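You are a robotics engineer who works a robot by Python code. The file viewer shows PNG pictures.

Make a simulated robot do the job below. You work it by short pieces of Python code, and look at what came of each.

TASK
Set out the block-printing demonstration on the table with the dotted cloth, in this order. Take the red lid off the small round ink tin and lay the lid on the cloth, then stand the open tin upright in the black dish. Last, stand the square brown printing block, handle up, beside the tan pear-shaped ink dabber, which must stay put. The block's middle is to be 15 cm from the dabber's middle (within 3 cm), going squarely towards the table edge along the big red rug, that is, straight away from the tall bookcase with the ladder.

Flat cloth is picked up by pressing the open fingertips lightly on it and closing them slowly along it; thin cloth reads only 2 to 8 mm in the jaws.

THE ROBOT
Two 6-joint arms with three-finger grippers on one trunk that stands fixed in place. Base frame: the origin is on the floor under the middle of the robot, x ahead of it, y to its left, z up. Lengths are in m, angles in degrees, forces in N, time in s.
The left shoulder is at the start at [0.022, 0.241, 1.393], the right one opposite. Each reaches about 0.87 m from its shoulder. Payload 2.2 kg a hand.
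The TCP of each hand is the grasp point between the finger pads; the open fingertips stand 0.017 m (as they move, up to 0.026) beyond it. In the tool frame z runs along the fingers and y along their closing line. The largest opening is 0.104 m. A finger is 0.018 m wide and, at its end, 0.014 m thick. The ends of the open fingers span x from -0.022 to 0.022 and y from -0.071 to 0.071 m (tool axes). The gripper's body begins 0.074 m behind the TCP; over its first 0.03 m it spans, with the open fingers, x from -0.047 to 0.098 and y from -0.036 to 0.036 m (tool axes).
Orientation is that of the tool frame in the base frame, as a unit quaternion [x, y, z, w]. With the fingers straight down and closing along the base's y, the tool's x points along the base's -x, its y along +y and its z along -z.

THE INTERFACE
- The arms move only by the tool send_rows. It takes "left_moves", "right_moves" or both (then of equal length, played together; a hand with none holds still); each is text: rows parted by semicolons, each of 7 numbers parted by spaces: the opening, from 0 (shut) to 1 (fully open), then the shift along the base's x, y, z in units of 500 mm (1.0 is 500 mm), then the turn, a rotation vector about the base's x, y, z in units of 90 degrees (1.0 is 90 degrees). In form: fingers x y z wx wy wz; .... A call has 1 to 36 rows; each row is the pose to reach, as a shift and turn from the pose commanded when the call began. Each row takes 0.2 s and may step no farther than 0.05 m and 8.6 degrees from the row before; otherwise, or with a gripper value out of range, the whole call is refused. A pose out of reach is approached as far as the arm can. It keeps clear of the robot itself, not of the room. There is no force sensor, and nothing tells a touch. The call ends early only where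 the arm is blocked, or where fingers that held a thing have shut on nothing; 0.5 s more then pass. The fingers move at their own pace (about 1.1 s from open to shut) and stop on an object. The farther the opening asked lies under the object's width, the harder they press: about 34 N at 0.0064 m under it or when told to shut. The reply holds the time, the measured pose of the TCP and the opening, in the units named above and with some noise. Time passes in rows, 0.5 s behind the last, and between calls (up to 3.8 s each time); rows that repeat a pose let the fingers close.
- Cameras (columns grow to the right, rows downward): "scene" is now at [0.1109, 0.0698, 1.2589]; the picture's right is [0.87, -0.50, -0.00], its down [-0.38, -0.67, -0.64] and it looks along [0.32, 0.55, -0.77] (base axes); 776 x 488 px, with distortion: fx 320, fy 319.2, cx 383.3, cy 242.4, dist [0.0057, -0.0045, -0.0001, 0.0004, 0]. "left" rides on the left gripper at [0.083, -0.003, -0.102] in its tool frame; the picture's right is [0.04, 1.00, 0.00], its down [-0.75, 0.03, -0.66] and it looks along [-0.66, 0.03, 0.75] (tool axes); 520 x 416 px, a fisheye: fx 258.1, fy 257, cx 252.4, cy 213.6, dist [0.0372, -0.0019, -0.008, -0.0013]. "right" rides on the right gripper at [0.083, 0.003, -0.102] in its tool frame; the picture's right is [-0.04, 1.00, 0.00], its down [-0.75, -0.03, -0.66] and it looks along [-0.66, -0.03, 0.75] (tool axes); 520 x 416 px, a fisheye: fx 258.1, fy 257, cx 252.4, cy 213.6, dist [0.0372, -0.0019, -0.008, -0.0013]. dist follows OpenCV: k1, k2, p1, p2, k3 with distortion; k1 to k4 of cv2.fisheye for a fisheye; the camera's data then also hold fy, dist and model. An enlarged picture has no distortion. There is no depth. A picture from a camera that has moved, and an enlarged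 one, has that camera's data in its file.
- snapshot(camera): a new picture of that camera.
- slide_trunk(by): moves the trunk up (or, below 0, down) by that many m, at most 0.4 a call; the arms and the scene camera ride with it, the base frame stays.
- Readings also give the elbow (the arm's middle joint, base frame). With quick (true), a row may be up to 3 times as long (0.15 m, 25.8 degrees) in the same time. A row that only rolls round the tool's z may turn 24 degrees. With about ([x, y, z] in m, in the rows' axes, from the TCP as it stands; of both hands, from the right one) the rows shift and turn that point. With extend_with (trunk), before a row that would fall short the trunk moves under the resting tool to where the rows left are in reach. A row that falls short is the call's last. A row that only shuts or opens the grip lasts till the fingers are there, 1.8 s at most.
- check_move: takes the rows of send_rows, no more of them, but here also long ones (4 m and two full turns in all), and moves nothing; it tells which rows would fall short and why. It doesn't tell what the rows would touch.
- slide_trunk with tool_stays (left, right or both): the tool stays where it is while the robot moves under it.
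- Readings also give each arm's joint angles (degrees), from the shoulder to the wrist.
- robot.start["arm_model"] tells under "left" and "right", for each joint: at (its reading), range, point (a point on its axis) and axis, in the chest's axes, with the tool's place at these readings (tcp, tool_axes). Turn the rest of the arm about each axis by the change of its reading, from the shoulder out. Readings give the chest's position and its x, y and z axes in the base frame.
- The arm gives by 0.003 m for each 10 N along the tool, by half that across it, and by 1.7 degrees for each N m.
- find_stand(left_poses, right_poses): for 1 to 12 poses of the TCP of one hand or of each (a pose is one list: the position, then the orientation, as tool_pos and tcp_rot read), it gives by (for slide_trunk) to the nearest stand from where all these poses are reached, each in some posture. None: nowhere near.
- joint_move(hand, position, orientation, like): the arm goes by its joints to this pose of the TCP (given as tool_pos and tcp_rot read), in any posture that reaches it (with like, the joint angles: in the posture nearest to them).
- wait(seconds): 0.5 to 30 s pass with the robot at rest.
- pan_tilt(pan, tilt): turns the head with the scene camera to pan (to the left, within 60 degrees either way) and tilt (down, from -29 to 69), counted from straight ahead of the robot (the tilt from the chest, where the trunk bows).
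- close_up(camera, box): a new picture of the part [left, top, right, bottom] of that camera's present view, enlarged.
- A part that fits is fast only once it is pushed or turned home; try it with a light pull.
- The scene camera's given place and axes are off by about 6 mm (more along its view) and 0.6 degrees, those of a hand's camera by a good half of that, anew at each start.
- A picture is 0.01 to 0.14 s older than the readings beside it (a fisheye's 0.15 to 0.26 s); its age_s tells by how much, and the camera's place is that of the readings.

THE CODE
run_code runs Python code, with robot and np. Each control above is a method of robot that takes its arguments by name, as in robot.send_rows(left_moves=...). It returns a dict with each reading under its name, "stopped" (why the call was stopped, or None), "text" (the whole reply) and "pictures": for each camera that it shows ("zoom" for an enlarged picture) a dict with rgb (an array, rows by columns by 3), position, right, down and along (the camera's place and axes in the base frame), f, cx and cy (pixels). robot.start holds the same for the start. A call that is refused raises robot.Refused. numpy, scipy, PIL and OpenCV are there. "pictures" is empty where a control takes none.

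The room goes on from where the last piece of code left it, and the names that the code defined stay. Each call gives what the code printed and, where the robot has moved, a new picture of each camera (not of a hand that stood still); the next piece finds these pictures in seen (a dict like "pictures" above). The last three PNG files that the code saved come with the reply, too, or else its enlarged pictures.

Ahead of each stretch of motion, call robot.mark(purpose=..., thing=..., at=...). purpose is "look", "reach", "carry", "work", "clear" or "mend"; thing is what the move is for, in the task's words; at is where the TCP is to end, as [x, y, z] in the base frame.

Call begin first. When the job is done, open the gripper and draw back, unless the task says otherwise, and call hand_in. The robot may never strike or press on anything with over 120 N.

Request:
begin()

```text
The code runs in /workdir/runs/start0.
t: 0.0
left_tool_pos: [0.3163, 0.4352, 1.0713]
left_tcp_rot: [0.0, 1.0, 0.0, -0.001]
left_finger_gap: 0.1041
left_joint angles: [-16.8, 85.0, 0.0, 123.2, 76.4, -78.4, 33.8]
left_elbow: [0.0432, 0.5823, 1.3533]
right_tool_pos: [0.628, -0.2414, 0.9864]
right_tcp_rot: [0.0, 1.0, 0.0, 0.0]
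right_finger_gap: 0.1044
right_joint angles: [52.1, 0.0, 0.0, 42.7, 0.0, -94.5, 0.0]
right_elbow: [0.3121, -0.2435, 1.205]
trunk travel left (down, up): [-0.584, 0.157]
chest position: [0.0022, 0.0009, 1.3918]
chest axes: [[1.0, 0.0, -0.0062], [0.0, 1.0, -0.0002], [0.0062, 0.0002, 1.0]]
head pan, tilt: [60.2, 50.5]
at 0 s; pictures: scene, right, left
```

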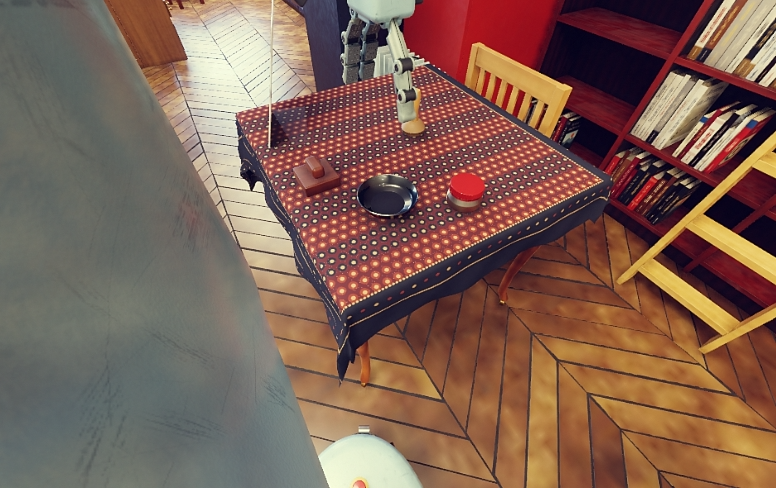

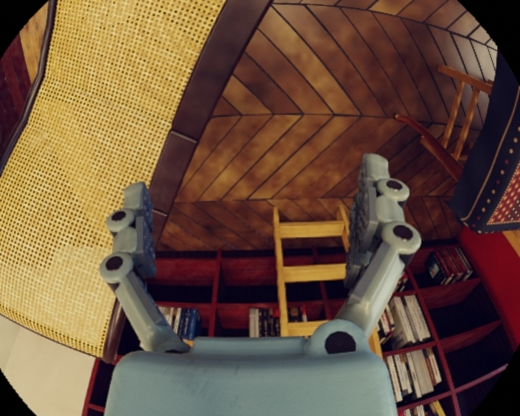

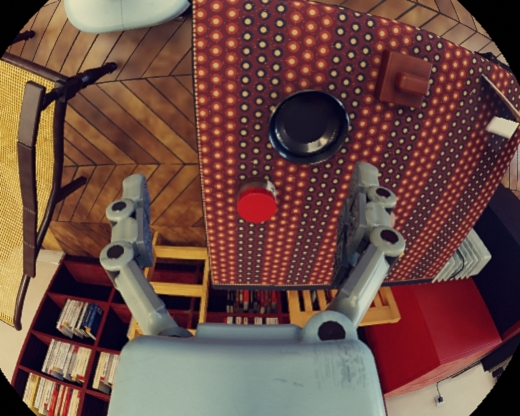

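```python
import pprint
s=robot.start
for k,v in s.items():
    if k not in('pictures',): print(k, v)
for c,p in s['pictures'].items():
    print(c,{k:v for k,v in p.items() if k!='rgb'})
r=robot.close_up(camera='scene',box=[270,80,510,230])
print({k:v for k,v in r['pictures']['zoom'].items() if k!='rgb'}, r['pictures']['zoom']['rgb'].shape)
r2=robot.close_up(camera='scene',box=[420,160,510,225])
r3=robot.close_up(camera='left',box=[210,160,310,240])
```

```text
stopped None
text t: 0.0
left_tool_pos: [0.3163, 0.4352, 1.0713]
left_tcp_rot: [0.0, 1.0, 0.0, -0.001]
left_finger_gap: 0.1041
left_joint angles: [-16.8, 85.0, 0.0, 123.2, 76.4, -78.4, 33.8]
left_elbow: [0.0432, 0.5823, 1.3533]
right_tool_pos: [0.628, -0.2414, 0.9864]
right_tcp_rot: [0.0, 1.0, 0.0, 0.0]
right_finger_gap: 0.1044
right_joint angles: [52.1, 0.0, 0.0, 42.7, 0.0, -94.5, 0.0]
right_elbow: [0.3121, -0.2435, 1.205]
trunk travel left (down, up): [-0.584, 0.157]
chest position: [0.0022, 0.0009, 1.3918]
chest axes: [[1.0, 0.0, -0.0062], [0.0, 1.0, -0.0002], [0.0062, 0.0002, 1.0]]
head pan, tilt: [60.2, 50.5]
t 0.0
left_tool_pos [0.3163, 0.4352, 1.0713]
left_tcp_rot [0.0, 1.0, 0.0, -0.001]
left_finger_gap 0.1041
left_joint angles [-16.8, 85.0, 0.0, 123.2, 76.4, -78.4, 33.8]
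left_elbow [0.0432, 0.5823, 1.3533]
right_tool_pos [0.628, -0.2414, 0.9864]
right_tcp_rot [0.0, 1.0, 0.0, 0.0]
right_finger_gap 0.1044
right_joint angles [52.1, 0.0, 0.0, 42.7, 0.0, -94.5, 0.0]
right_elbow [0.3121, -0.2435, 1.205]
trunk travel left (down, up) [-0.584, 0.157]
chest position [0.0022, 0.0009, 1.3918]
chest axes [[1.0, 0.0, -0.0062], [0.0, 1.0, -0.0002], [0.0062, 0.0002, 1.0]]
head pan, tilt [60.2, 50.5]
arm_model {'left': {'at': [-16.79, 85.03, 0.0, 123.15, 76.45, -78.4, 33.8], 'range': [[-66.0, 170.0], [-23.0, 147.0], [0.0, 0.0], [2.0, 144.0], [-164.0, 164.0], [-115.0, 115.0], [-172.0, 172.0]], 'point': [[0.0195, 0.17, 0.0003], [0.0195, 0.241, 0.0003], [0.0169, 0.3435, -0.0082], [0.04, 0.5829, -0.0369], [0.138, 0.553, -0.0637], [0.3136, 0.4357, -0.106], [0.3139, 0.4356, -0.161]], 'axis': [[0.0, -1.0, -0.0002], [0.9575, 0.0, -0.2885], [0.0, 0.0, 0.0], [-0.2874, -0.0864, -0.9539], [-0.8153, 0.5448, 0.1963], [-0.556, -0.8311, -0.0028], [-0.0057, 0.0004, 1.0]], 'slides': [False, False, False, False, False, False, False], 'tcp': [0.3148, 0.4356, -0.3181], 'tool_axes': [[-1.0, -0.0002, -0.0057], [-0.0002, 1.0, -0.0004], [0.0057, -0.0004, -1.0]]}, 'right': {'at': [52.07, 0.0, 0.0, 42.74, 0.0, -94.48, 0.0], 'range': [[-66.0, 170.0], [-23.0, 147.0], [0.0, 0.0], [2.0, 144.0], [-164.0, 164.0], [-115.0, 115.0], [-172.0, 172.0]], 'point': [[0.0195, -0.1704, 0.0002], [0.0195, -0.2414, 0.0002], [0.1007, -0.2414, -0.063], [0.309, -0.2414, -0.1866], [0.4126, -0.2414, -0.2084], [0.6272, -0.2414, -0.1903], [0.6275, -0.2414, -0.2453]], 'axis': [[0.0, -1.0, -0.0002], [-0.6144, 0.0001, -0.789], [0.0, 0.0, 0.0], [0.0, -1.0, -0.0002], [0.9964, 0.0, 0.0842], [0.0, -1.0, -0.0001], [0.0062, 0.0001, -1.0]], 'slides': [False, False, False, False, False, False, False], 'tcp': [0.6285,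 -0.2414, -0.4024], 'tool_axes': [[-1.0, 0.0, -0.0062], [0.0, 1.0, 0.0001], [0.0062, 0.0001, -1.0]]}}
scene {'position': array([0.1109, 0.0698, 1.2589]), 'right': array([ 8.674e-01, -4.976e-01, -2.000e-04]), 'down': array([-0.3843, -0.6697, -0.6355]), 'along': array([ 0.3161,  0.5513, -0.7721]), 'f': 320.0, 'cx': 383.3, 'cy': 242.4, 'fy': 319.2, 'dist': array([ 0.0057, -0.0045, -0.0001,  0.0004,  0.    ]), 'model': 'radial', 'age_s': 0.035}
right {'position': array([ 0.5452, -0.2383,  1.0881]), 'right': array([3.960e-02, 9.992e-01, 2.000e-04]), 'down': array([ 0.7524, -0.0299,  0.658 ]), 'along': array([ 0.6575, -0.0259, -0.753 ]), 'f': 258.1, 'cx': 252.4, 'cy': 213.6, 'fy': 257.0, 'dist': array([ 0.0372, -0.0019, -0.008 , -0.0013]), 'model': 'fisheye', 'age_s': 0.16}
left {'position': array([0.2327, 0.432 , 1.1744]), 'right': array([-4.240e-02,  9.991e-01,  7.000e-04]), 'down': array([0.7541, 0.0316, 0.656 ]), 'along': array([ 0.6554,  0.0284, -0.7547]), 'f': 258.1, 'cx': 252.4, 'cy': 213.6, 'fy': 257.0, 'dist': array([ 0.0372, -0.0019, -0.008 , -0.0013]), 'model': 'fisheye', 'age_s': 0.243}
{'position': array([0.1109, 0.0698, 1.2589]), 'right': array([ 8.674e-01, -4.976e-01, -2.000e-04]), 'down': array([-0.3843, -0.6697, -0.6355]), 'along': array([ 0.3161,  0.5513, -0.7721]), 'f': 1035.3, 'cx': 366.5, 'cy': 526.7, 'age_s': 0.035} (487, 776, 3)
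at 0 s; pictures: 002_zoom.png, 003_zoom.png, 004_zoom.png
```

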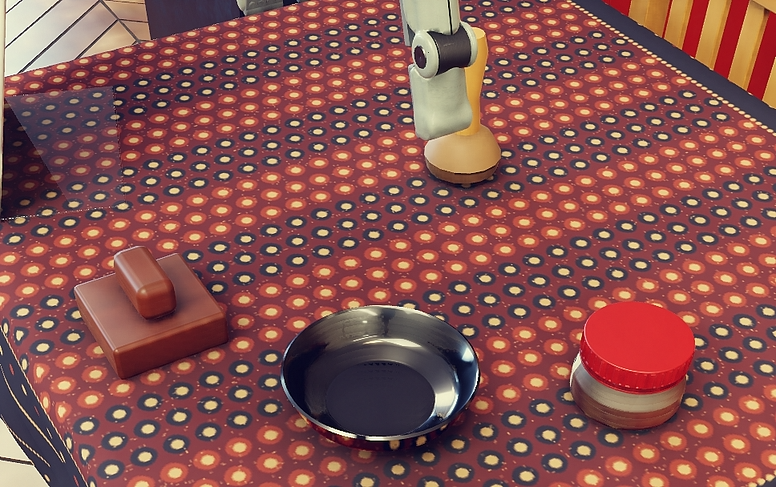

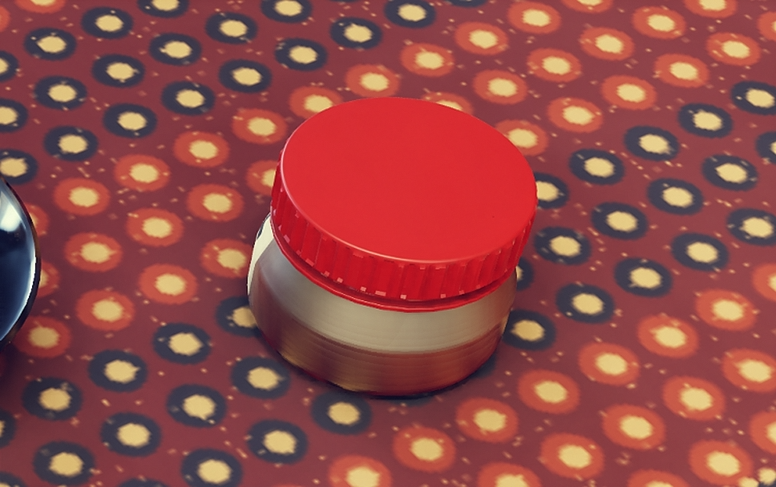

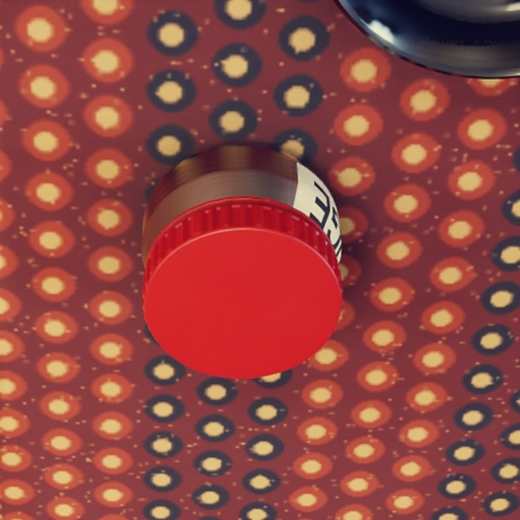

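```python
import cv2, os
from PIL import Image
from scipy.spatial.transform import Rotation as R
def ray(p,u,v):
    fy=p.get('fy',p['f'])
    K=np.array([[p['f'],0,p['cx']],[0,fy,p['cy']],[0,0,1.]])
    pt=np.array([[[u,v]]],float)
    m=p.get('model')
    if m=='fisheye': x,y=cv2.fisheye.undistortPoints(pt,K,np.array(p['dist'],float))[0,0]
    elif m=='radial': x,y=cv2.undistortPoints(pt,K,np.array(p['dist'],float))[0,0]
    else: x,y=(u-p['cx'])/p['f'],(v-p['cy'])/fy
    d=x*np.array(p['right'])+y*np.array(p['down'])+np.array(p['along'])
    return np.array(p['position']),d/np.linalg.norm(d)
def onz(p,u,v,z):
    o,d=ray(p,u,v); return o+d*(z-o[2])/d[2]
def proj(p,X):
    X=np.atleast_2d(X)-p['position']
    c=np.stack([X@p['right'],X@p['down'],X@p['along']],1)
    fy=p.get('fy',p['f'])
    K=np.array([[p['f'],0,p['cx']],[0,fy,p['cy']],[0,0,1.]])
    m=p.get('model')
    if m=='fisheye': return cv2.fisheye.projectPoints(c[None],np.zeros(3),np.zeros(3),K,np.array(p['dist'],float))[0][0]
    return cv2.projectPoints(c,np.zeros(3),np.zeros(3),K,np.array(p['dist'],float) if m else None)[0][:,0]
def tri(*obs):
    A=np.zeros((3,3));b=np.zeros(3);rs=[]
    for p,u,v in obs:
        o,d=ray(p,u,v);M=np.eye(3)-np.outer(d,d);A+=M;b+=M@o;rs.append((o,M))
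    X=np.linalg.solve(A,b)
    return X,[float(np.linalg.norm(M@(X-o))) for o,M in rs]
np.set_printoptions(precision=4,suppress=True)
Z1=r['pictures']['zoom'];Z2=r2['pictures']['zoom'];Z3=r3['pictures']['zoom']
S0=s['pictures']['scene'];L0=s['pictures']['left'];R0=s['pictures']['right']
print(tri((Z2,408,179),(Z3,243,303)))
Z4=robot.close_up(camera='left',box=[360,30,460,130])['pictures']['zoom']
Z5=robot.close_up(camera='scene',box=[275,140,365,205])['pictures']['zoom']
Z6=robot.close_up(camera='left',box=[180,20,500,320])['pictures']['zoom']
```

```text
(array([0.5474, 0.4547, 0.7943]), [0.0005886381678765743, 0.0005886381678766407])
at 0 s; pictures: 005_zoom.png, 006_zoom.png, 007_zoom.png
```

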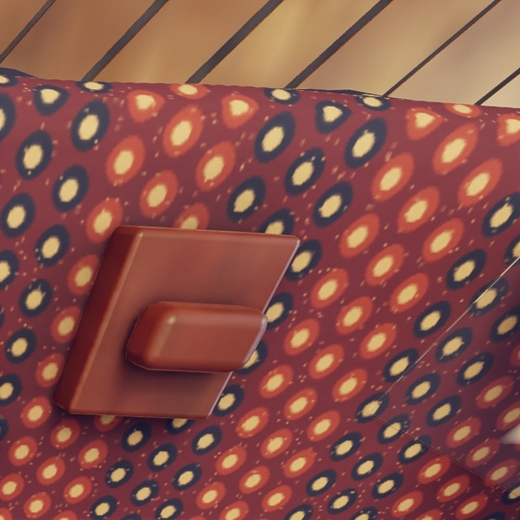

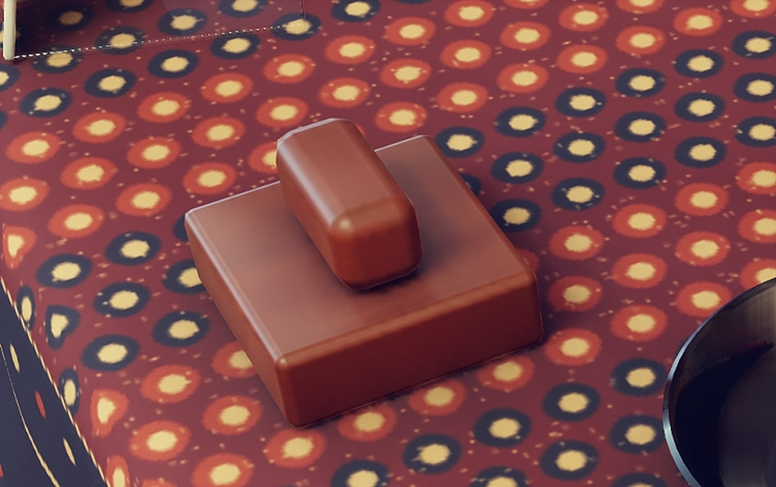

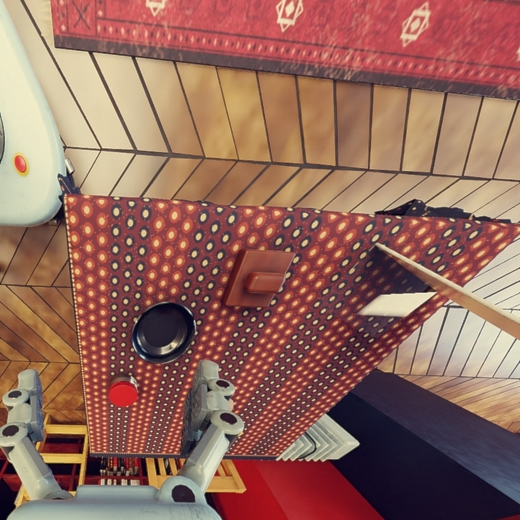

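```python
print('block top near-left',tri((Z5,280,361),(Z4,140,229)))
print('block top far-left',tri((Z5,187,212),(Z4,298,238)))
print('block top far-right',tri((Z5,427,135),(Z4,211,416)))
print('block top near-right',tri((Z5,533,272),(Z4,75,412)))
print('block bottom near-left',tri((Z5,296,427),(Z4,117,227)))
print('block bottom near-right',tri((Z5,543,340),(Z4,55,402)))
print('table corner',tri((S0,341,313),(Z6,66,195)))
def ortho(p,z,x0,x1,y0,y1,res=0.001):
    xs=np.arange(x1,x0,-res);ys=np.arange(y1,y0,-res)
    X,Y=np.meshgrid(xs,ys,indexing='ij')
    P=np.stack([X.ravel(),Y.ravel(),np.full(X.size,z)],1)
    uv=proj(p,P).reshape(X.shape+(2,)).astype(np.float32)
    return cv2.remap(p['rgb'],uv[...,0],uv[...,1],cv2.INTER_LINEAR)
Z7=robot.close_up(camera='scene',box=[220,50,630,330])['pictures']['zoom']
Z8=robot.close_up(camera='scene',box=[365,80,465,145])['pictures']['zoom']
Image.fromarray(ortho(Z7,0.74,0.15,1.15,0.25,1.25)).save('o1.png')
Image.fromarray(ortho(L0,0.74,0.15,1.15,0.25,1.25)).save('o2.png')
Image.fromarray(Z8['rgb']).save('z8.png')
```

```text
block top near-left (array([0.238 , 0.6493, 0.7686]), [0.0011272037731700198, 0.0011272037731699324])
block top far-left (array([0.238 , 0.7321, 0.7698]), [0.0012010203269092572, 0.0012010203269091542])
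block top far-right (array([0.3241, 0.738 , 0.7654]), [0.0007104863727902577, 0.0007104863727903252])
block top near-right (array([0.3252, 0.654 , 0.7652]), [0.001034794342307886, 0.0010347943423079592])
block bottom near-left (array([0.2383, 0.6519, 0.7392]), [0.0009371231516523216, 0.0009371231516523264])
block bottom near-right (array([0.326 , 0.6542, 0.7364]), [0.001453647098132603, 0.0014536470981325225])
table corner (array([0.1814, 0.3433, 0.7251]), [0.0025344721953596775, 0.002534472195359652])
at 0 s; pictures: o1.png, o2.png, z8.png
```

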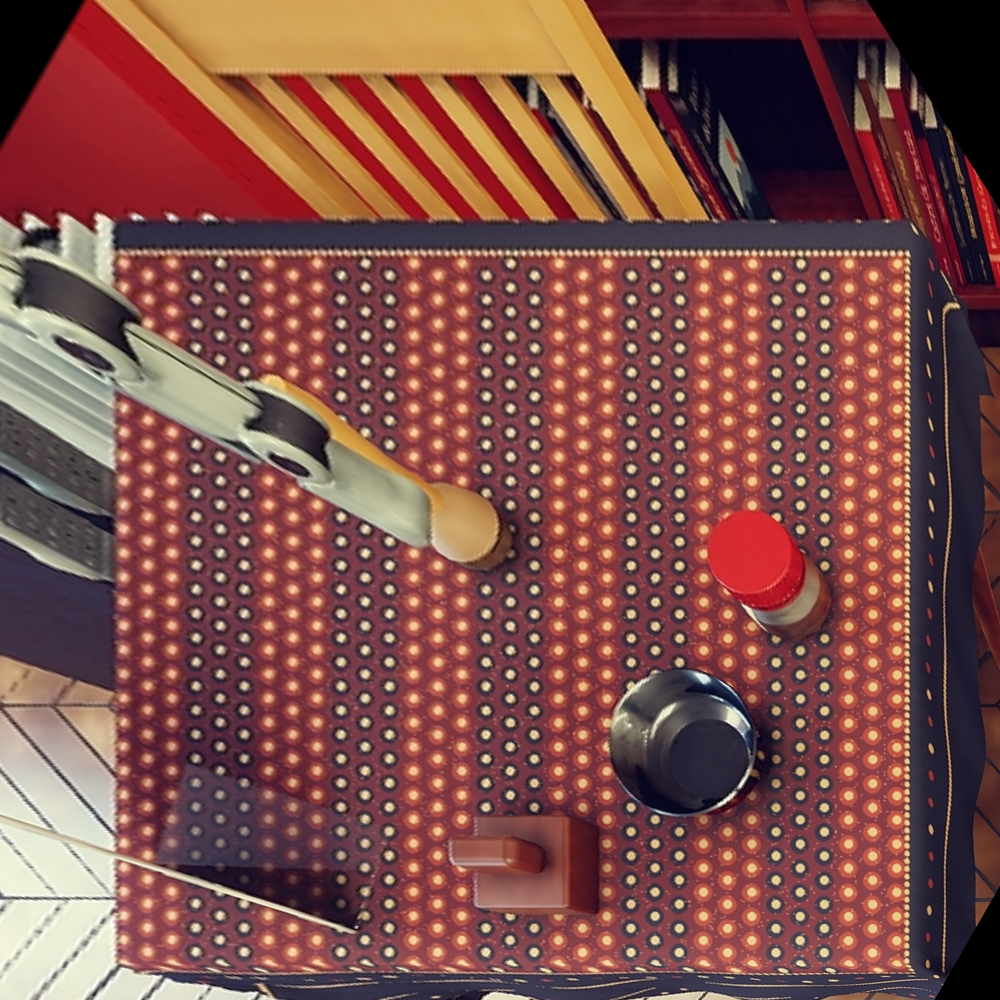

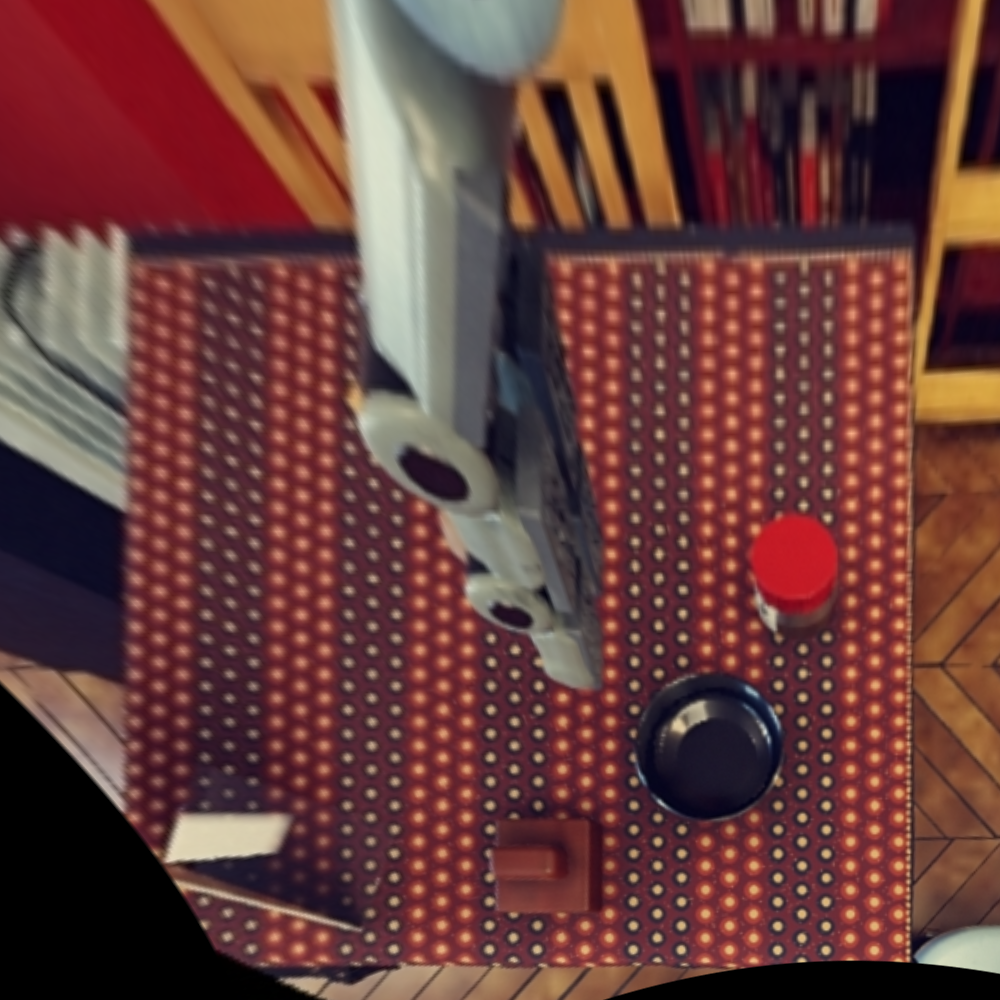

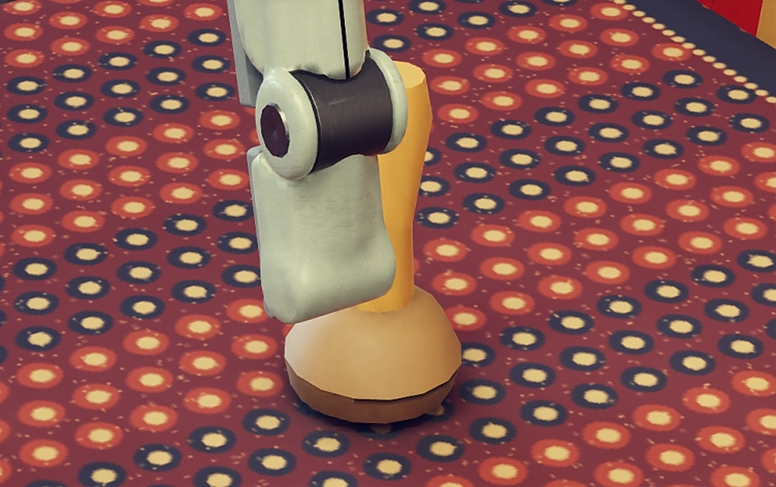

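```python
ZL=robot.close_up(camera='left',box=[195,70,365,240])['pictures']['zoom']
ZS=robot.close_up(camera='scene',box=[330,150,530,280])['pictures']['zoom']
for z in [0.73,0.734,0.738,0.742]:
    out=[]
    for (x0,x1,y0,y1) in [(0.33,0.49,0.355,0.45),(0.49,0.60,0.56,0.63)]:
        a=ortho(ZL,z,x0,x1,y0,y1,0.0005).astype(np.float32).mean(2);b=ortho(ZS,z,x0,x1,y0,y1,0.0005).astype(np.float32).mean(2)
        m=cv2.matchTemplate(a,b[16:-16,16:-16],cv2.TM_CCOEFF_NORMED);i,j=np.unravel_index(m.argmax(),m.shape)
        out.append(((i-16)*.5,(j-16)*.5,round(float(m.max()),2)))
    print(z,out)
def circ(c,r,z,n=120):
    t=np.linspace(0,2*np.pi,n);return np.stack([c[0]+r*np.cos(t),c[1]+r*np.sin(t),np.full(n,z)],1)
def draw(p,curves,name,scale=1):
    im=cv2.resize(p['rgb'].copy(),None,fx=scale,fy=scale,interpolation=cv2.INTER_CUBIC)
    cols=[(0,255,0),(0,255,255),(255,255,0),(255,0,255),(255,255,255),(0,128,255)]
    for k,c in enumerate(curves):
        uv=(proj(p,c)+.5)*scale-.5
        for u,v in uv:
            if abs(u)<1e4 and abs(v)<1e4: cv2.circle(im,(int(round(u)),int(round(v))),1,cols[k%6],-1)
    Image.fromarray(im).save(name)
for p,pts in [(Z2,[(279,168),(537,190),(395,97),(420,263)]),(Z3,[(144,303),(342,300),(243,228),(243,378)])]:
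    print([np.round(onz(p,u,v,0.7943)[:2],4) for u,v in pts])
c=(0.5474,0.4547)
cv=[circ(c,0.037,0.7943),circ(c,0.0375,0.780),circ(c,0.04,0.768),circ(c,0.039,0.738)]
draw(Z2,cv,'a.png',1.5);draw(Z3,cv,'b.png',1.5)
Image.fromarray(ZL['rgb']).resize((1040,1040)).save('c.png')
```

```text
0.73 [(np.float64(-1.5), np.float64(8.0), 0.99), (np.float64(-1.0), np.float64(7.5), 0.98)]
0.734 [(np.float64(-2.0), np.float64(5.0), 1.0), (np.float64(-1.0), np.float64(5.0), 0.98)]
0.738 [(np.float64(-2.5), np.float64(2.0), 0.99), (np.float64(-1.5), np.float64(2.5), 0.99)]
0.742 [(np.float64(-3.0), np.float64(-0.5), 0.99), (np.float64(-2.0), np.float64(0.0), 0.99)]
[array([0.5166, 0.4775]), array([0.5764, 0.4317]), array([0.5677, 0.4865]), array([0.526 , 0.4241])]
[array([0.5497, 0.4173]), array([0.5451, 0.4919]), array([0.5131, 0.4528]), array([0.5868, 0.4568])]
at 0 s; pictures: a.png, b.png, c.png
```

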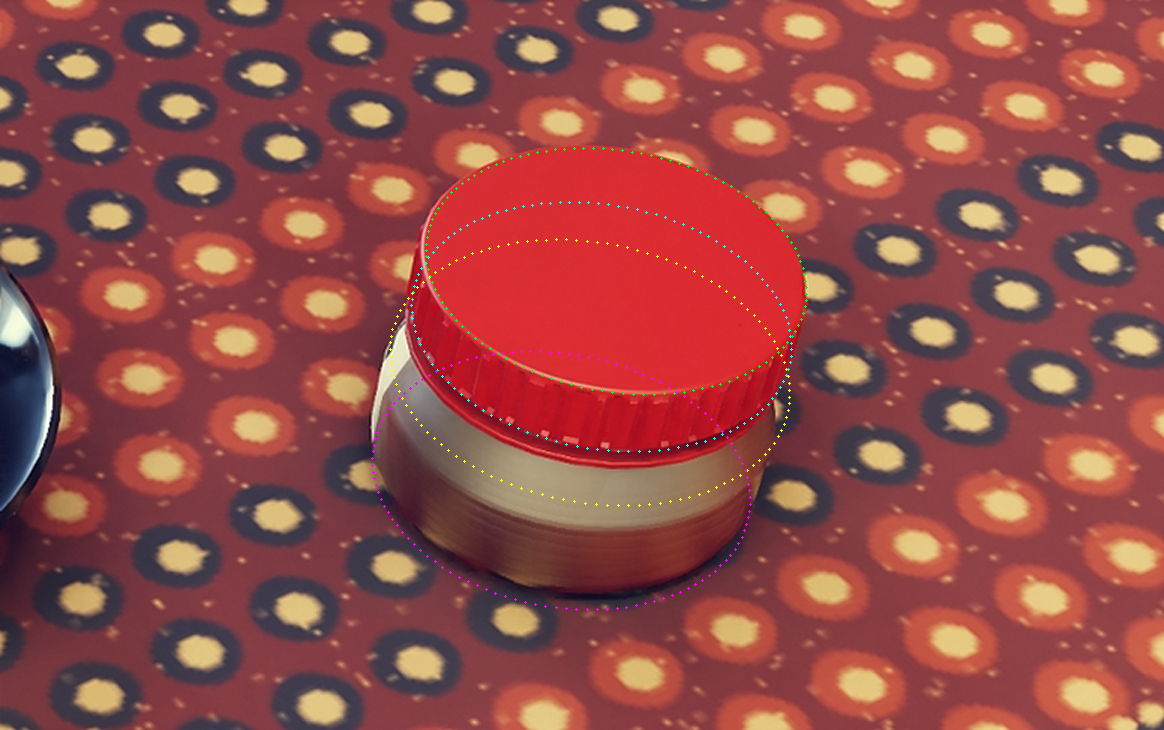

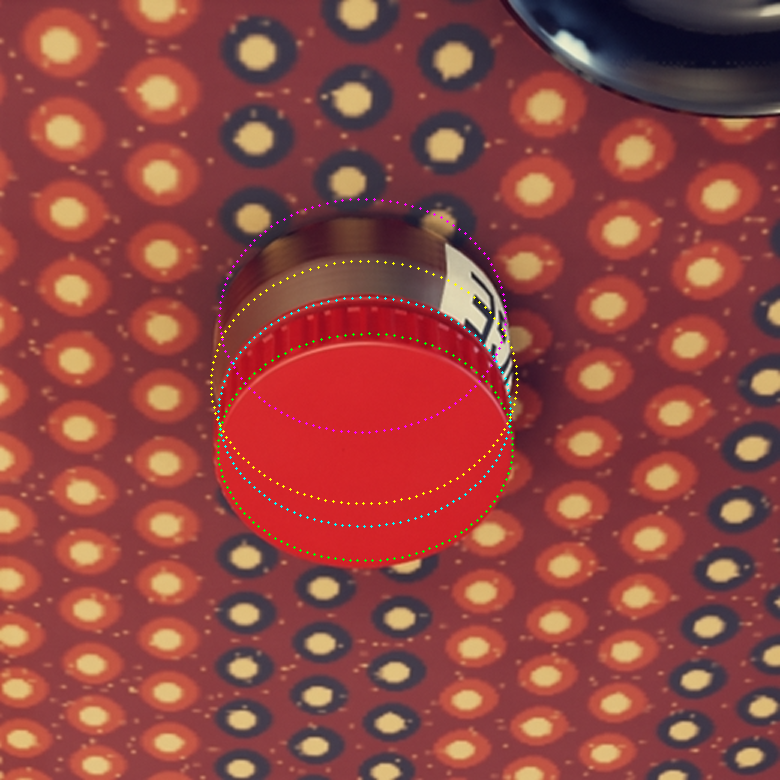

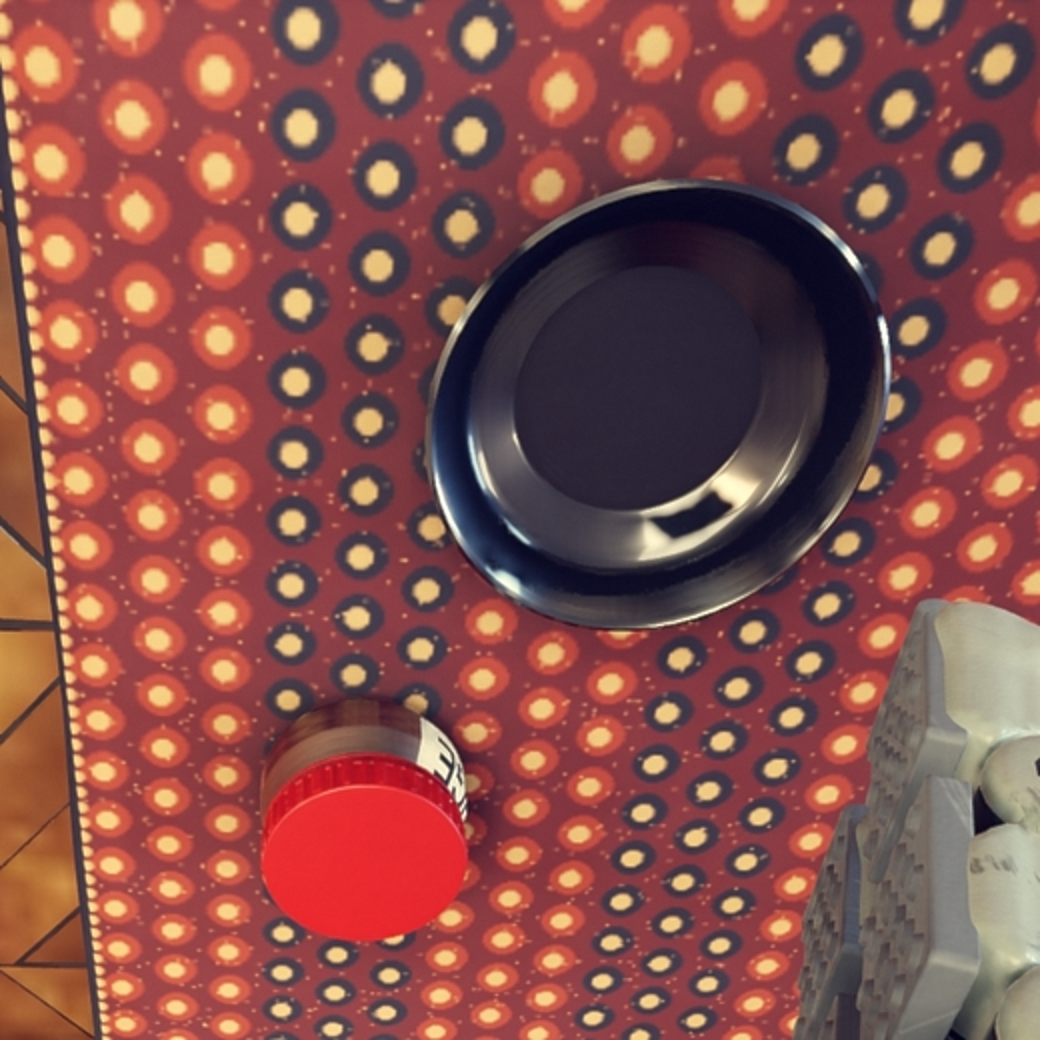

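```python
from scipy.optimize import least_squares
AM=s['arm_model']
CH=[np.array(s['chest position']),np.array(s['chest axes']).T]
def fk(h,q,ch=None,pts=False):
    ch=ch or CH
    m=AM[h];Rm=np.eye(3);t=np.zeros(3);P=[]
    for i in range(7):
        a=np.array(m['axis'][i]);p=np.array(m['point'][i])
        P.append(ch[0]+ch[1]@(Rm@p+t))
        if np.linalg.norm(a)<.5: continue
        Ri=R.from_rotvec(a/np.linalg.norm(a)*np.radians(q[i]-m['at'][i])).as_matrix()
        t=t+Rm@(p-Ri@p);Rm=Rm@Ri
    pos=ch[0]+ch[1]@(Rm@np.array(m['tcp'])+t);Ro=ch[1]@Rm@np.array(m['tool_axes']).T
    return (pos,Ro,P) if pts else (pos,Ro)
def ik(h,pos,Ro,q0,ch=None):
    idx=[0,1,3,4,5,6];rg=np.array(AM[h]['range'])[idx]
    def f(x):
        q=np.zeros(7);q[idx]=x;p,Q=fk(h,q,ch)
        return np.r_[(p-pos),0.2*R.from_matrix(Q@Ro.T).as_rotvec()]
    r=least_squares(f,np.clip(np.array(q0,float)[idx],rg[:,0]+.1,rg[:,1]-.1),bounds=(rg[:,0],rg[:,1]))
    q=np.zeros(7);q[idx]=r.x;return q.round(1),round(float(np.linalg.norm(r.fun)),4)
D=np.diag([-1.,1,-1])
def Rz(a): return R.from_euler('z',a,degrees=True).as_matrix()
def Ry(a): return R.from_euler('y',a,degrees=True).as_matrix()
def down(yaw): return Rz(yaw)@D
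def horiz(yaw,up=0): return Rz(yaw)@Ry(-90-up)@D
def quat(M): return R.from_matrix(M).as_quat().tolist()
qL=s['left_joint angles'];qR=s['right_joint angles']
print(fk('left',qL)[0],fk('right',qR)[0])
for yaw in [45,70,90]:
    print('right at table',yaw,robot.find_stand(right_poses=[[0.548,0.455,0.79]+quat(horiz(yaw,-20))])['text'][:200])
for dz in [0,-0.1,-0.2]:
    ch=[CH[0]+[0,0,dz],CH[1]]
    print('dz',dz)
    for n,p in [('tin',(0.548,0.455,0.80)),('dish',(0.39,0.535,0.80)),('block',(0.281,0.693,0.79)),('goal',(0.465,0.77,0.79)),('hand',(0.45,0.2,0.95)),('hand',(0.45,0.12,0.95))]:
        print(n,ik('left',np.array(p),down(0),[20,30,0,80,30,-90,0],ch))
    for y in [0.05,0.1,0.15,0.2]:
      for z in [0.9,1.0]:
        print('R',y,z,[ik('right',np.array([0.45,y,z]),horiz(yaw),[20,-10,0,60,90,60,-90],ch) for yaw in (60,90)])
```

```text
[0.3149 0.4362 1.0716] [ 0.6282 -0.2406  0.9856]
right at table 45 by: None
right at table 70 by: None
right at table 90 by: None
dz 0
tin (array([ 48.7,  18.1,   0. ,  10.5,  13.6, -58.2, -20.4]), 0.0153)
dish (array([ 11.7,  33.4,   0. ,  58.9,  33.9, -75.3, -17.1]), 0.0)
block (array([ 11.7,  46.2,   0. ,  33.1,  52.9, -62.5, -43. ]), 0.0)
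goal (array([ 39.1,  40.5,   0. ,  10.5,  33.5, -45.7, -45.4]), 0.1002)
hand (array([  16.3,   -7.1,    0. ,   95.8,   -7.3, -111.7,   -0.8]), 0.0)
hand (array([  16.4,  -19.8,    0. ,   92.4,  -20. , -108.3,   -0.8]), 0.0)
R 0.05 0.9 [(array([   3.4,  -11.9,    0. ,   61.8,   93.8,  -57.6, -119.4]), 0.0), (array([  28.9,   -7. ,    0. ,   25.7,   86.9,  -83.7, -125.5]), 0.0)]
R 0.05 1.0 [(array([ -3.2, -16. ,   0. ,  87.7,  77.3, -59.5, -96.7]), 0.0), (array([ 15.8,  -9.1,   0. ,  66.4,  81.7, -86.4, -97.9]), 0.0)]
R 0.1 0.9 [(array([   5.1,  -16.9,    0. ,   57.2,   91.8,  -54.8, -123.1]), 0.0), (array([  36.2,  -11.2,    0. ,   10.6,   87.9,  -78.7, -133.4]), 0.0014)]
R 0.1 1.0 [(array([  -2.7,  -22.7,    0. ,   84.1,   72.4,  -58.1, -100. ]), 0.0), (array([ 16.9, -14.5,   0. ,  63. ,  77.1, -83.5, -99.7]), 0.0)]
R 0.15 0.9 [(array([   7.9,  -21.3,    0. ,   50.3,   92. ,  -51.6, -128.6]), 0.0), (array([  36.1,  -15.5,    0. ,   10.6,   86.9,  -72.8, -133.2]), 0.0095)]
R 0.15 1.0 [(array([   3.4,  -23. ,    0. ,   72.4,   77.9,  -59.3, -107.3]), 0.0283), (array([  18.8,  -19.4,    0. ,   57.8,   73.4,  -79.8, -102.3]), 0.0)]
R 0.2 0.9 [(array([  18.4,  -23. ,    0. ,   29.4,  103. ,  -51.9, -143.2]), 0.0134), (array([  36. ,  -19.8,    0. ,   10.6,   85.8,  -66.5, -133. ]), 0.0202)]
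R 0.2 1.0 [(array([  11.9,  -23. ,    0. ,   56. ,   85.6,  -60.2, -117.4]), 0.0565), (array([  23.2,  -23. ,    0. ,   47.9,   72.9,  -75.5, -107. ]), 0.0044)]
dz -0.1
tin (array([ 39.3,  21.2,   0. ,  45.1,  16.4, -86.2, -14.8]), 0.0)
dish (array([  6.5,  42.7,   0. ,  79.2,  42.4, -88.2,  -7.3]), 0.0)
block (array([ -7.8,  61. ,   0. ,  62.7,  67.4, -69.7, -25.4]), 0.0)
goal (array([ 48. ,  44.4,   0. ,  10.5,  29.4, -58.6, -46.7]), 0.0626)
hand (array([  16.6,  -14.4,    0. ,  109.4,  -20.6, -115. ,   -7.6]), 0.0426)
hand (array([  19. ,  -23. ,    0. ,  103.7,  -24.4, -115. ,   -5.6]), 0.0302)
R 0.05 0.9 [(array([ -3.2, -16. ,   0. ,  87.7,  77.3, -59.5, -96.7]), 0.0), (array([ 15.8,  -9.1,   0. ,  66.4,  81.7, -86.4, -97.9]), 0.0)]
R 0.05 1.0 [(array([ -4.1, -21.9,   0. , 105.7,  63.3, -66.3, -78.9]), 0.0), (array([ 14.4, -11.4,   0. ,  86.1,  78.6, -89.2, -79.8]), 0.0)]
R 0.1 0.9 [(array([  -2.7,  -22.7,    0. ,   84.1,   72.4,  -58.1, -100. ]), 0.0), (array([ 16.9, -14.5,   0. ,  63. ,  77.1, -83.5, -99.7]), 0.0)]
R 0.1 1.0 [(array([  0. , -23. ,   0. ,  97.5,  66.5, -67.7, -83.9]), 0.0289), (array([ 14.8, -18.2,   0. ,  83.3,  71.9, -87.9, -81.9]), 0.0)]
R 0.15 0.9 [(array([   3.4,  -23. ,    0. ,   72.4,   77.9,  -59.3, -107.3]), 0.0283), (array([  18.8,  -19.4,    0. ,   57.8,   73.4,  -79.8, -102.3]), 0.0)]
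R 0.15 1.0 [(array([  5.6, -23. ,   0. ,  86.8,  71.3, -68.6, -89.8]), 0.0612), (array([ 16.9, -23. ,   0. ,  77.1,  68.3, -85.9, -85.4]), 0.0076)]
R 0.2 0.9 [(array([  11.9,  -23. ,    0. ,   56. ,   85.6,  -60.2, -117.4]), 0.0565), (array([  23.2,  -23. ,    0. ,   47.9,   72.9,  -75.5, -107. ]), 0.0044)]
R 0.2 1.0 [(array([ 12.4, -23. ,   0. ,  73.3,  76.7, -68.9, -97.4]), 0.0925), (array([ 24.8, -23. ,   0. ,  61. ,  72.8, -84.3, -93.1]), 0.0401)]
dz -0.2
tin (array([  39.1,   24.4,    0. ,   62.7,   19.3, -103.3,  -11.2]), 0.0)
dish (array([  6.2,  53.6,   0. ,  91.7,  53.7, -96.9,   1.4]), 0.0)
block (array([-35.5,  90. ,   0. ,  75. , 100.7, -56.7, -18.3]), 0.006)
goal (array([ 58.6,  47.6,   0. ,  10.5,  23. , -71.5, -47.7]), 0.037)
hand (array([  19.2,   14.7,    0. ,  121. ,   36.5, -115. ,   20.7]), 0.1024)
hand (array([  22. ,  -23. ,    0. ,  113. ,  -22.9, -115. ,   -8.2]), 0.0874)
R 0.05 0.9 [(array([ -4.1, -21.9,   0. , 105.7,  63.3, -66.3, -78.9]), 0.0), (array([ 14.4, -11.4,   0. ,  86.1,  78.6, -89.2, -79.8]), 0.0)]
R 0.05 1.0 [(array([  2.8, -23. ,   0. , 116.3,  57.7, -75.4, -62.9]), 0.0168), (array([ 18.3, -14. ,   0. ,  98.9,  76.2, -92.1, -63.4]), 0.0)]
R 0.1 0.9 [(array([  0. , -23. ,   0. ,  97.5,  66.5, -67.7, -83.9]), 0.0289), (array([ 14.8, -18.2,   0. ,  83.3,  71.9, -87.9, -81.9]), 0.0)]
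R 0.1 1.0 [(array([  7. , -23. ,   0. , 108. ,  62. , -76.4, -67. ]), 0.0517), (array([ 18.2, -22.2,   0. ,  96.2,  67.9, -92.3, -66.4]), 0.0)]
R 0.15 0.9 [(array([  5.6, -23. ,   0. ,  86.8,  71.3, -68.6, -89.8]), 0.0612), (array([ 16.9, -23. ,   0. ,  77.1,  68.3, -85.9, -85.4]), 0.0076)]
R 0.15 1.0 [(array([ 11.9, -23. ,   0. ,  98.3,  66.1, -76.8, -71.8]), 0.0862), (array([ 23. , -23. ,   0. ,  85.6,  70.1, -91.6, -71.4]), 0.0328)]
R 0.2 0.9 [(array([ 12.4, -23. ,   0. ,  73.3,  76.7, -68.9, -97.4]), 0.0925), (array([ 24.8, -23. ,   0. ,  61. ,  72.8, -84.3, -93.1]), 0.0401)]
R 0.2 1.0 [(array([ 17.8, -23. ,   0. ,  86.4,  70.5, -76.6, -77.9]), 0.12), (array([ 29.8, -23. ,   0. ,  71.4,  73.5, -90.2, -78.1]), 0.0678)]
at 0 s; pictures: scene
```

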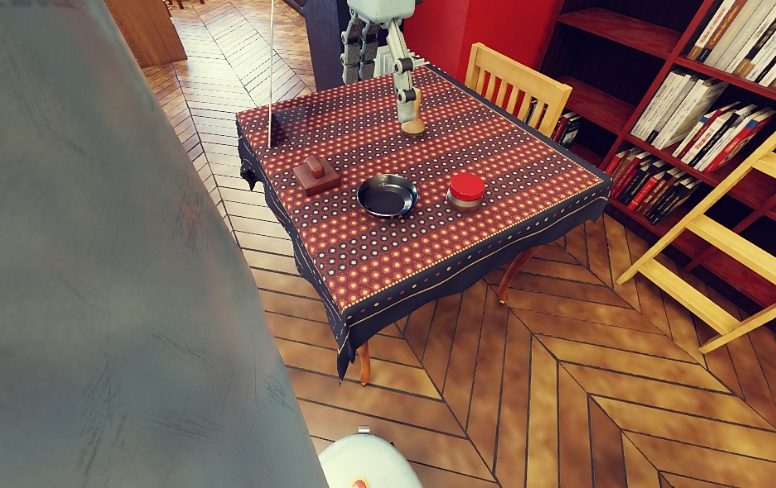

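```python
print(tri((R0,183,138),(L0,27,145)))
Image.fromarray(R0['rgb']).resize((1040,832),Image.BICUBIC).save('a.png')
Image.fromarray(L0['rgb']).resize((1040,832),Image.BICUBIC).save('b.png')
print('dabber',onz(Z8,373,352,0.756),onz(Z8,285,352,0.756),onz(Z8,462,352,0.756),onz(Z8,373,423,0.741))
for tilt in [0,15,25]:
    M=Rz(50)@Ry(-tilt)@D
    print(tilt,robot.find_stand(left_poses=[[0.465,0.77,0.79]+quat(M)])['text'][:100])
```

```text
(array([ 0.6571, -0.4025,  0.5138]), [0.12543197931985206, 0.12543197931985212])
dabber [0.6071 0.7622 0.756 ] [0.5776 0.7792 0.756 ] [0.637  0.7451 0.756 ] [0.5943 0.7406 0.741 ]
0 by: None
15 by: -0.5
25 by: -0.4
at 0 s; pictures: scene, a.png, b.png
```

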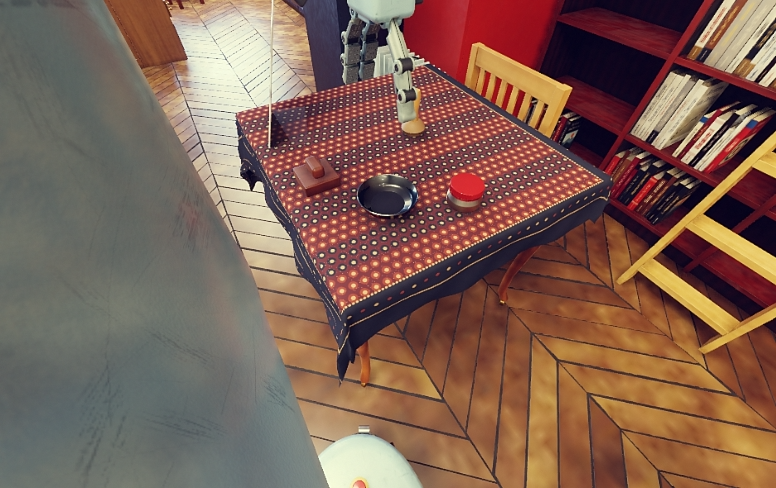

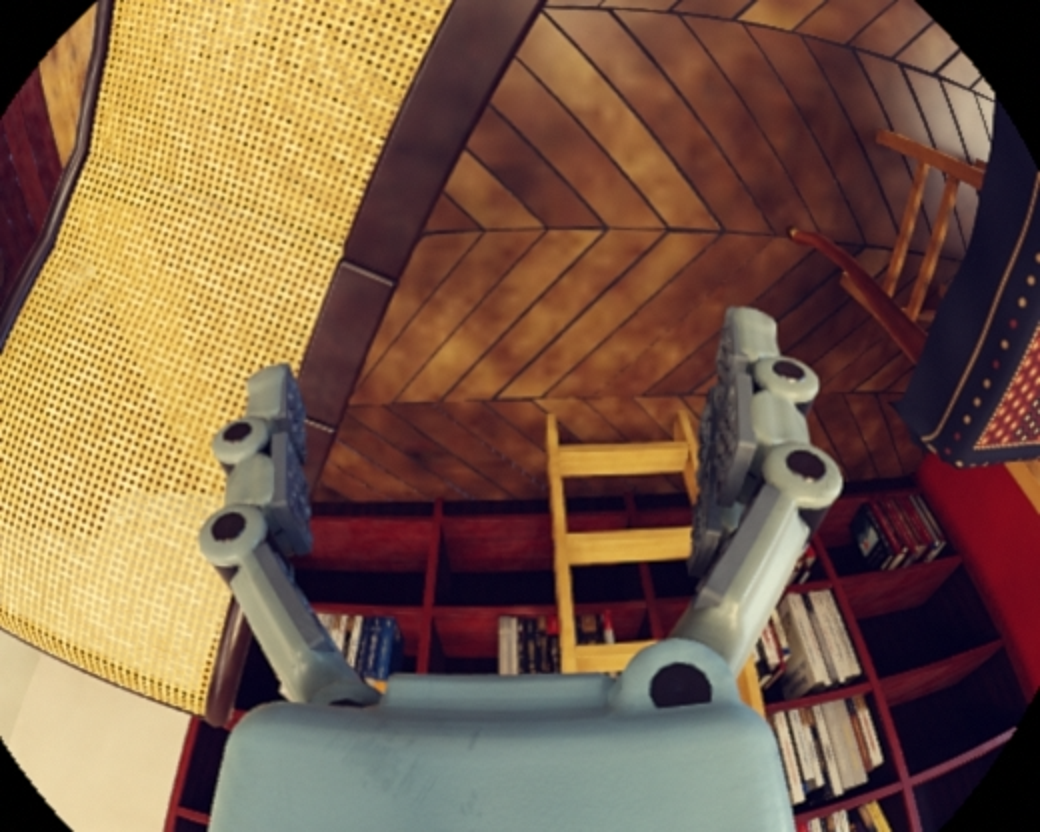

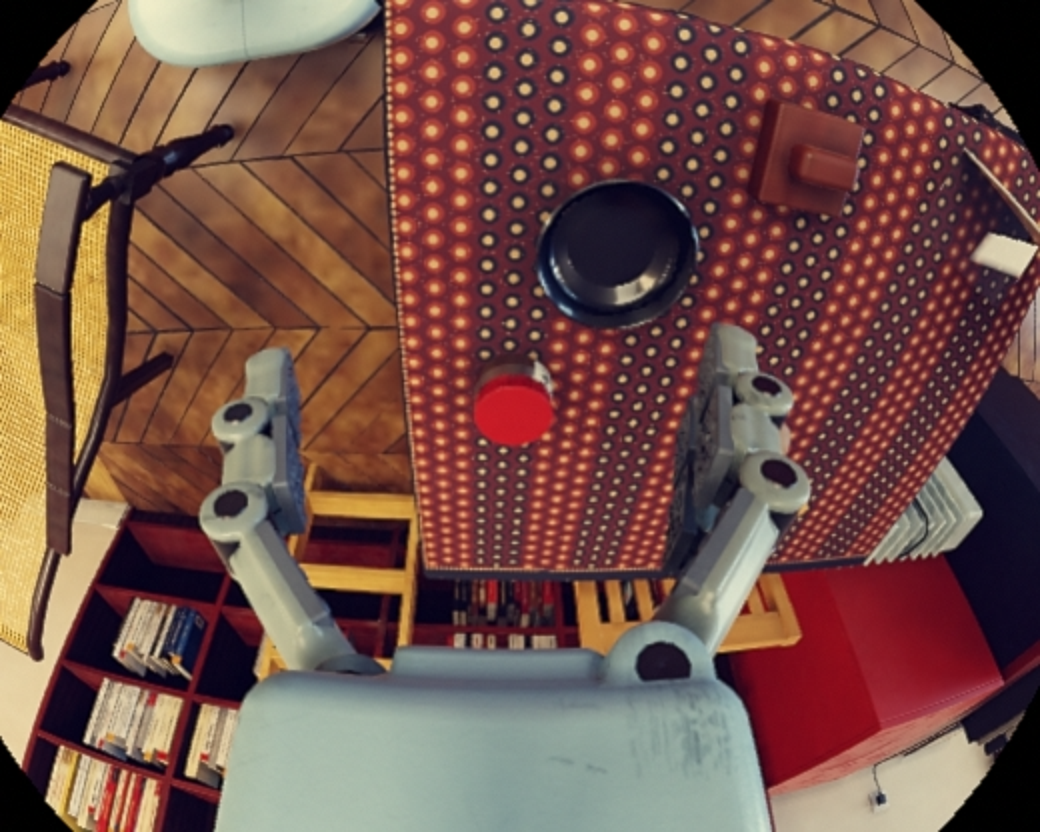

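```python
for a,b in [((183,136),(29,210)),((160,213),(29,242)),((108,361),(19,329))]:
    print(tri((R0,*a),(L0,*b)))
print('armrest front',onz(L0,35,85,0.74),onz(L0,27,145,0.74))
def lean(yaw,tilt): return Rz(yaw)@Ry(-tilt)@D
for dz in [-0.05,-0.1,-0.15,-0.2,-0.3]:
    ch=[CH[0]+[0,0,dz],CH[1]]
    for tilt in [20,30,40]:
        print(dz,tilt,'pick',ik('left',np.array((0.281,0.693,0.79)),lean(90,tilt),[0,50,0,60,60,-60,-90],ch),'goal',ik('left',np.array((0.457,0.762,0.79)),lean(60,tilt),[40,40,0,30,30,-40,-90],ch))
```

```text
(array([ 0.7493, -0.3899,  0.6018]), [0.0019157169144576407, 0.0019157169144575013])
(array([ 0.9151, -0.4771,  0.6346]), [0.01213347303020372, 0.012133473030203826])
(array([ 1.3366, -0.7433,  0.8921]), [0.004765142835170345, 0.004765142835170631])
armrest front [0.29   0.0046 0.74  ] [ 0.4218 -0.0786  0.74  ]
-0.05 20 pick (array([ -9.4,  51.3,   0. ,  68.9,  34.8, -63.1,  81.4]), 0.0) goal (array([ 40.8,  40.4,   0. ,  10.5,  25.9, -39.2,  19.1]), 0.0329)
-0.05 30 pick (array([-10.5,  47.8,   0. ,  72.9,  19.1, -64.3,  89.9]), 0.0) goal (array([ 39.2,  38.9,   0. ,  10.5,  19.6, -30.9,  25.3]), 0.0173)
-0.05 40 pick (array([-10.3,  43.2,   0. ,  74. ,   3. , -65.9,  96. ]), 0.0) goal (array([ 37.1,  37.1,   0. ,  10.5,   6.3, -21.8,  38.8]), 0.0063)
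-0.1 20 pick (array([-16.2,  60.3,   0. ,  78.5,  42.2, -65.8,  87.9]), 0.0) goal (array([ 45.7,  42.4,   0. ,  10.5,  24.2, -46.4,  17.8]), 0.0124)
-0.1 30 pick (array([-16.6,  56.4,   0. ,  82.6,  26.4, -68.8,  95.3]), 0.0) goal (array([ 33.6,  42. ,   0. ,  26.6,  21.2, -44.6,  29. ]), 0.0)
-0.1 40 pick (array([-15.6,  51. ,   0. ,  84.2,  10.1, -72.2,  99.4]), 0.0) goal (array([ 22.9,  41.5,   0. ,  39.6,  12. , -40.1,  43.9]), 0.0)
-0.15 20 pick (array([-26. ,  73.6,   0. ,  86.2,  53. , -63. ,  96.3]), 0.0) goal (array([ 41. ,  45.4,   0. ,  25.3,  26.1, -59.4,  21.6]), 0.0)
-0.15 30 pick (array([-24.3,  68.5,   0. ,  90.5,  36. , -69.3, 103.2]), 0.0) goal (array([ 25.5,  46.6,   0. ,  44.7,  24.8, -56.1,  34.8]), 0.0)
-0.15 40 pick (array([-21.5,  61.3,   0. ,  92.7,  19. , -76. , 105.3]), 0.0) goal (array([ 17.2,  46.4,   0. ,  53.6,  16.3, -49.8,  46.7]), 0.0)
-0.2 20 pick (array([-36.8,  90. ,   0. ,  89.1,  66.4, -57.6, 103.3]), 0.0133) goal (array([ 34.8,  49.3,   0. ,  40.8,  29.9, -69.9,  26.7]), 0.0)
-0.2 30 pick (array([-39.4,  90. ,   0. ,  95.4,  50.6, -61.2, 117.5]), 0.0073) goal (array([ 22.5,  51. ,   0. ,  54.8,  28.3, -63.8,  37.8]), 0.0)
-0.2 40 pick (array([-32.6,  79.2,   0. ,  99.6,  32.3, -73.4, 118.2]), 0.0) goal (array([ 14.3,  51.4,   0. ,  63. ,  20.6, -57. ,  48.7]), 0.0)
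-0.3 20 pick (array([-19.3,  90. ,   0. ,  88.1,  70.4, -80.6,  94.9]), 0.0473) goal (array([ 35.1,  55.7,   0. ,  54.1,  33.7, -83.7,  30. ]), 0.0)
-0.3 30 pick (array([-22.7,  90. ,   0. ,  96.1,  57. , -82.7, 107.2]), 0.0446) goal (array([ 22.8,  59.2,   0. ,  66.3,  34.4, -75.9,  40.4]), 0.0)
-0.3 40 pick (array([-27.1,  90. ,   0. , 102.5,  44.5, -85.7, 117.7]), 0.0366) goal (array([ 13. ,  61.7,   0. ,  74.6,  29.5, -68.1,  51.1]), 0.0)
at 0 s; pictures: none, as the robot has not moved
```

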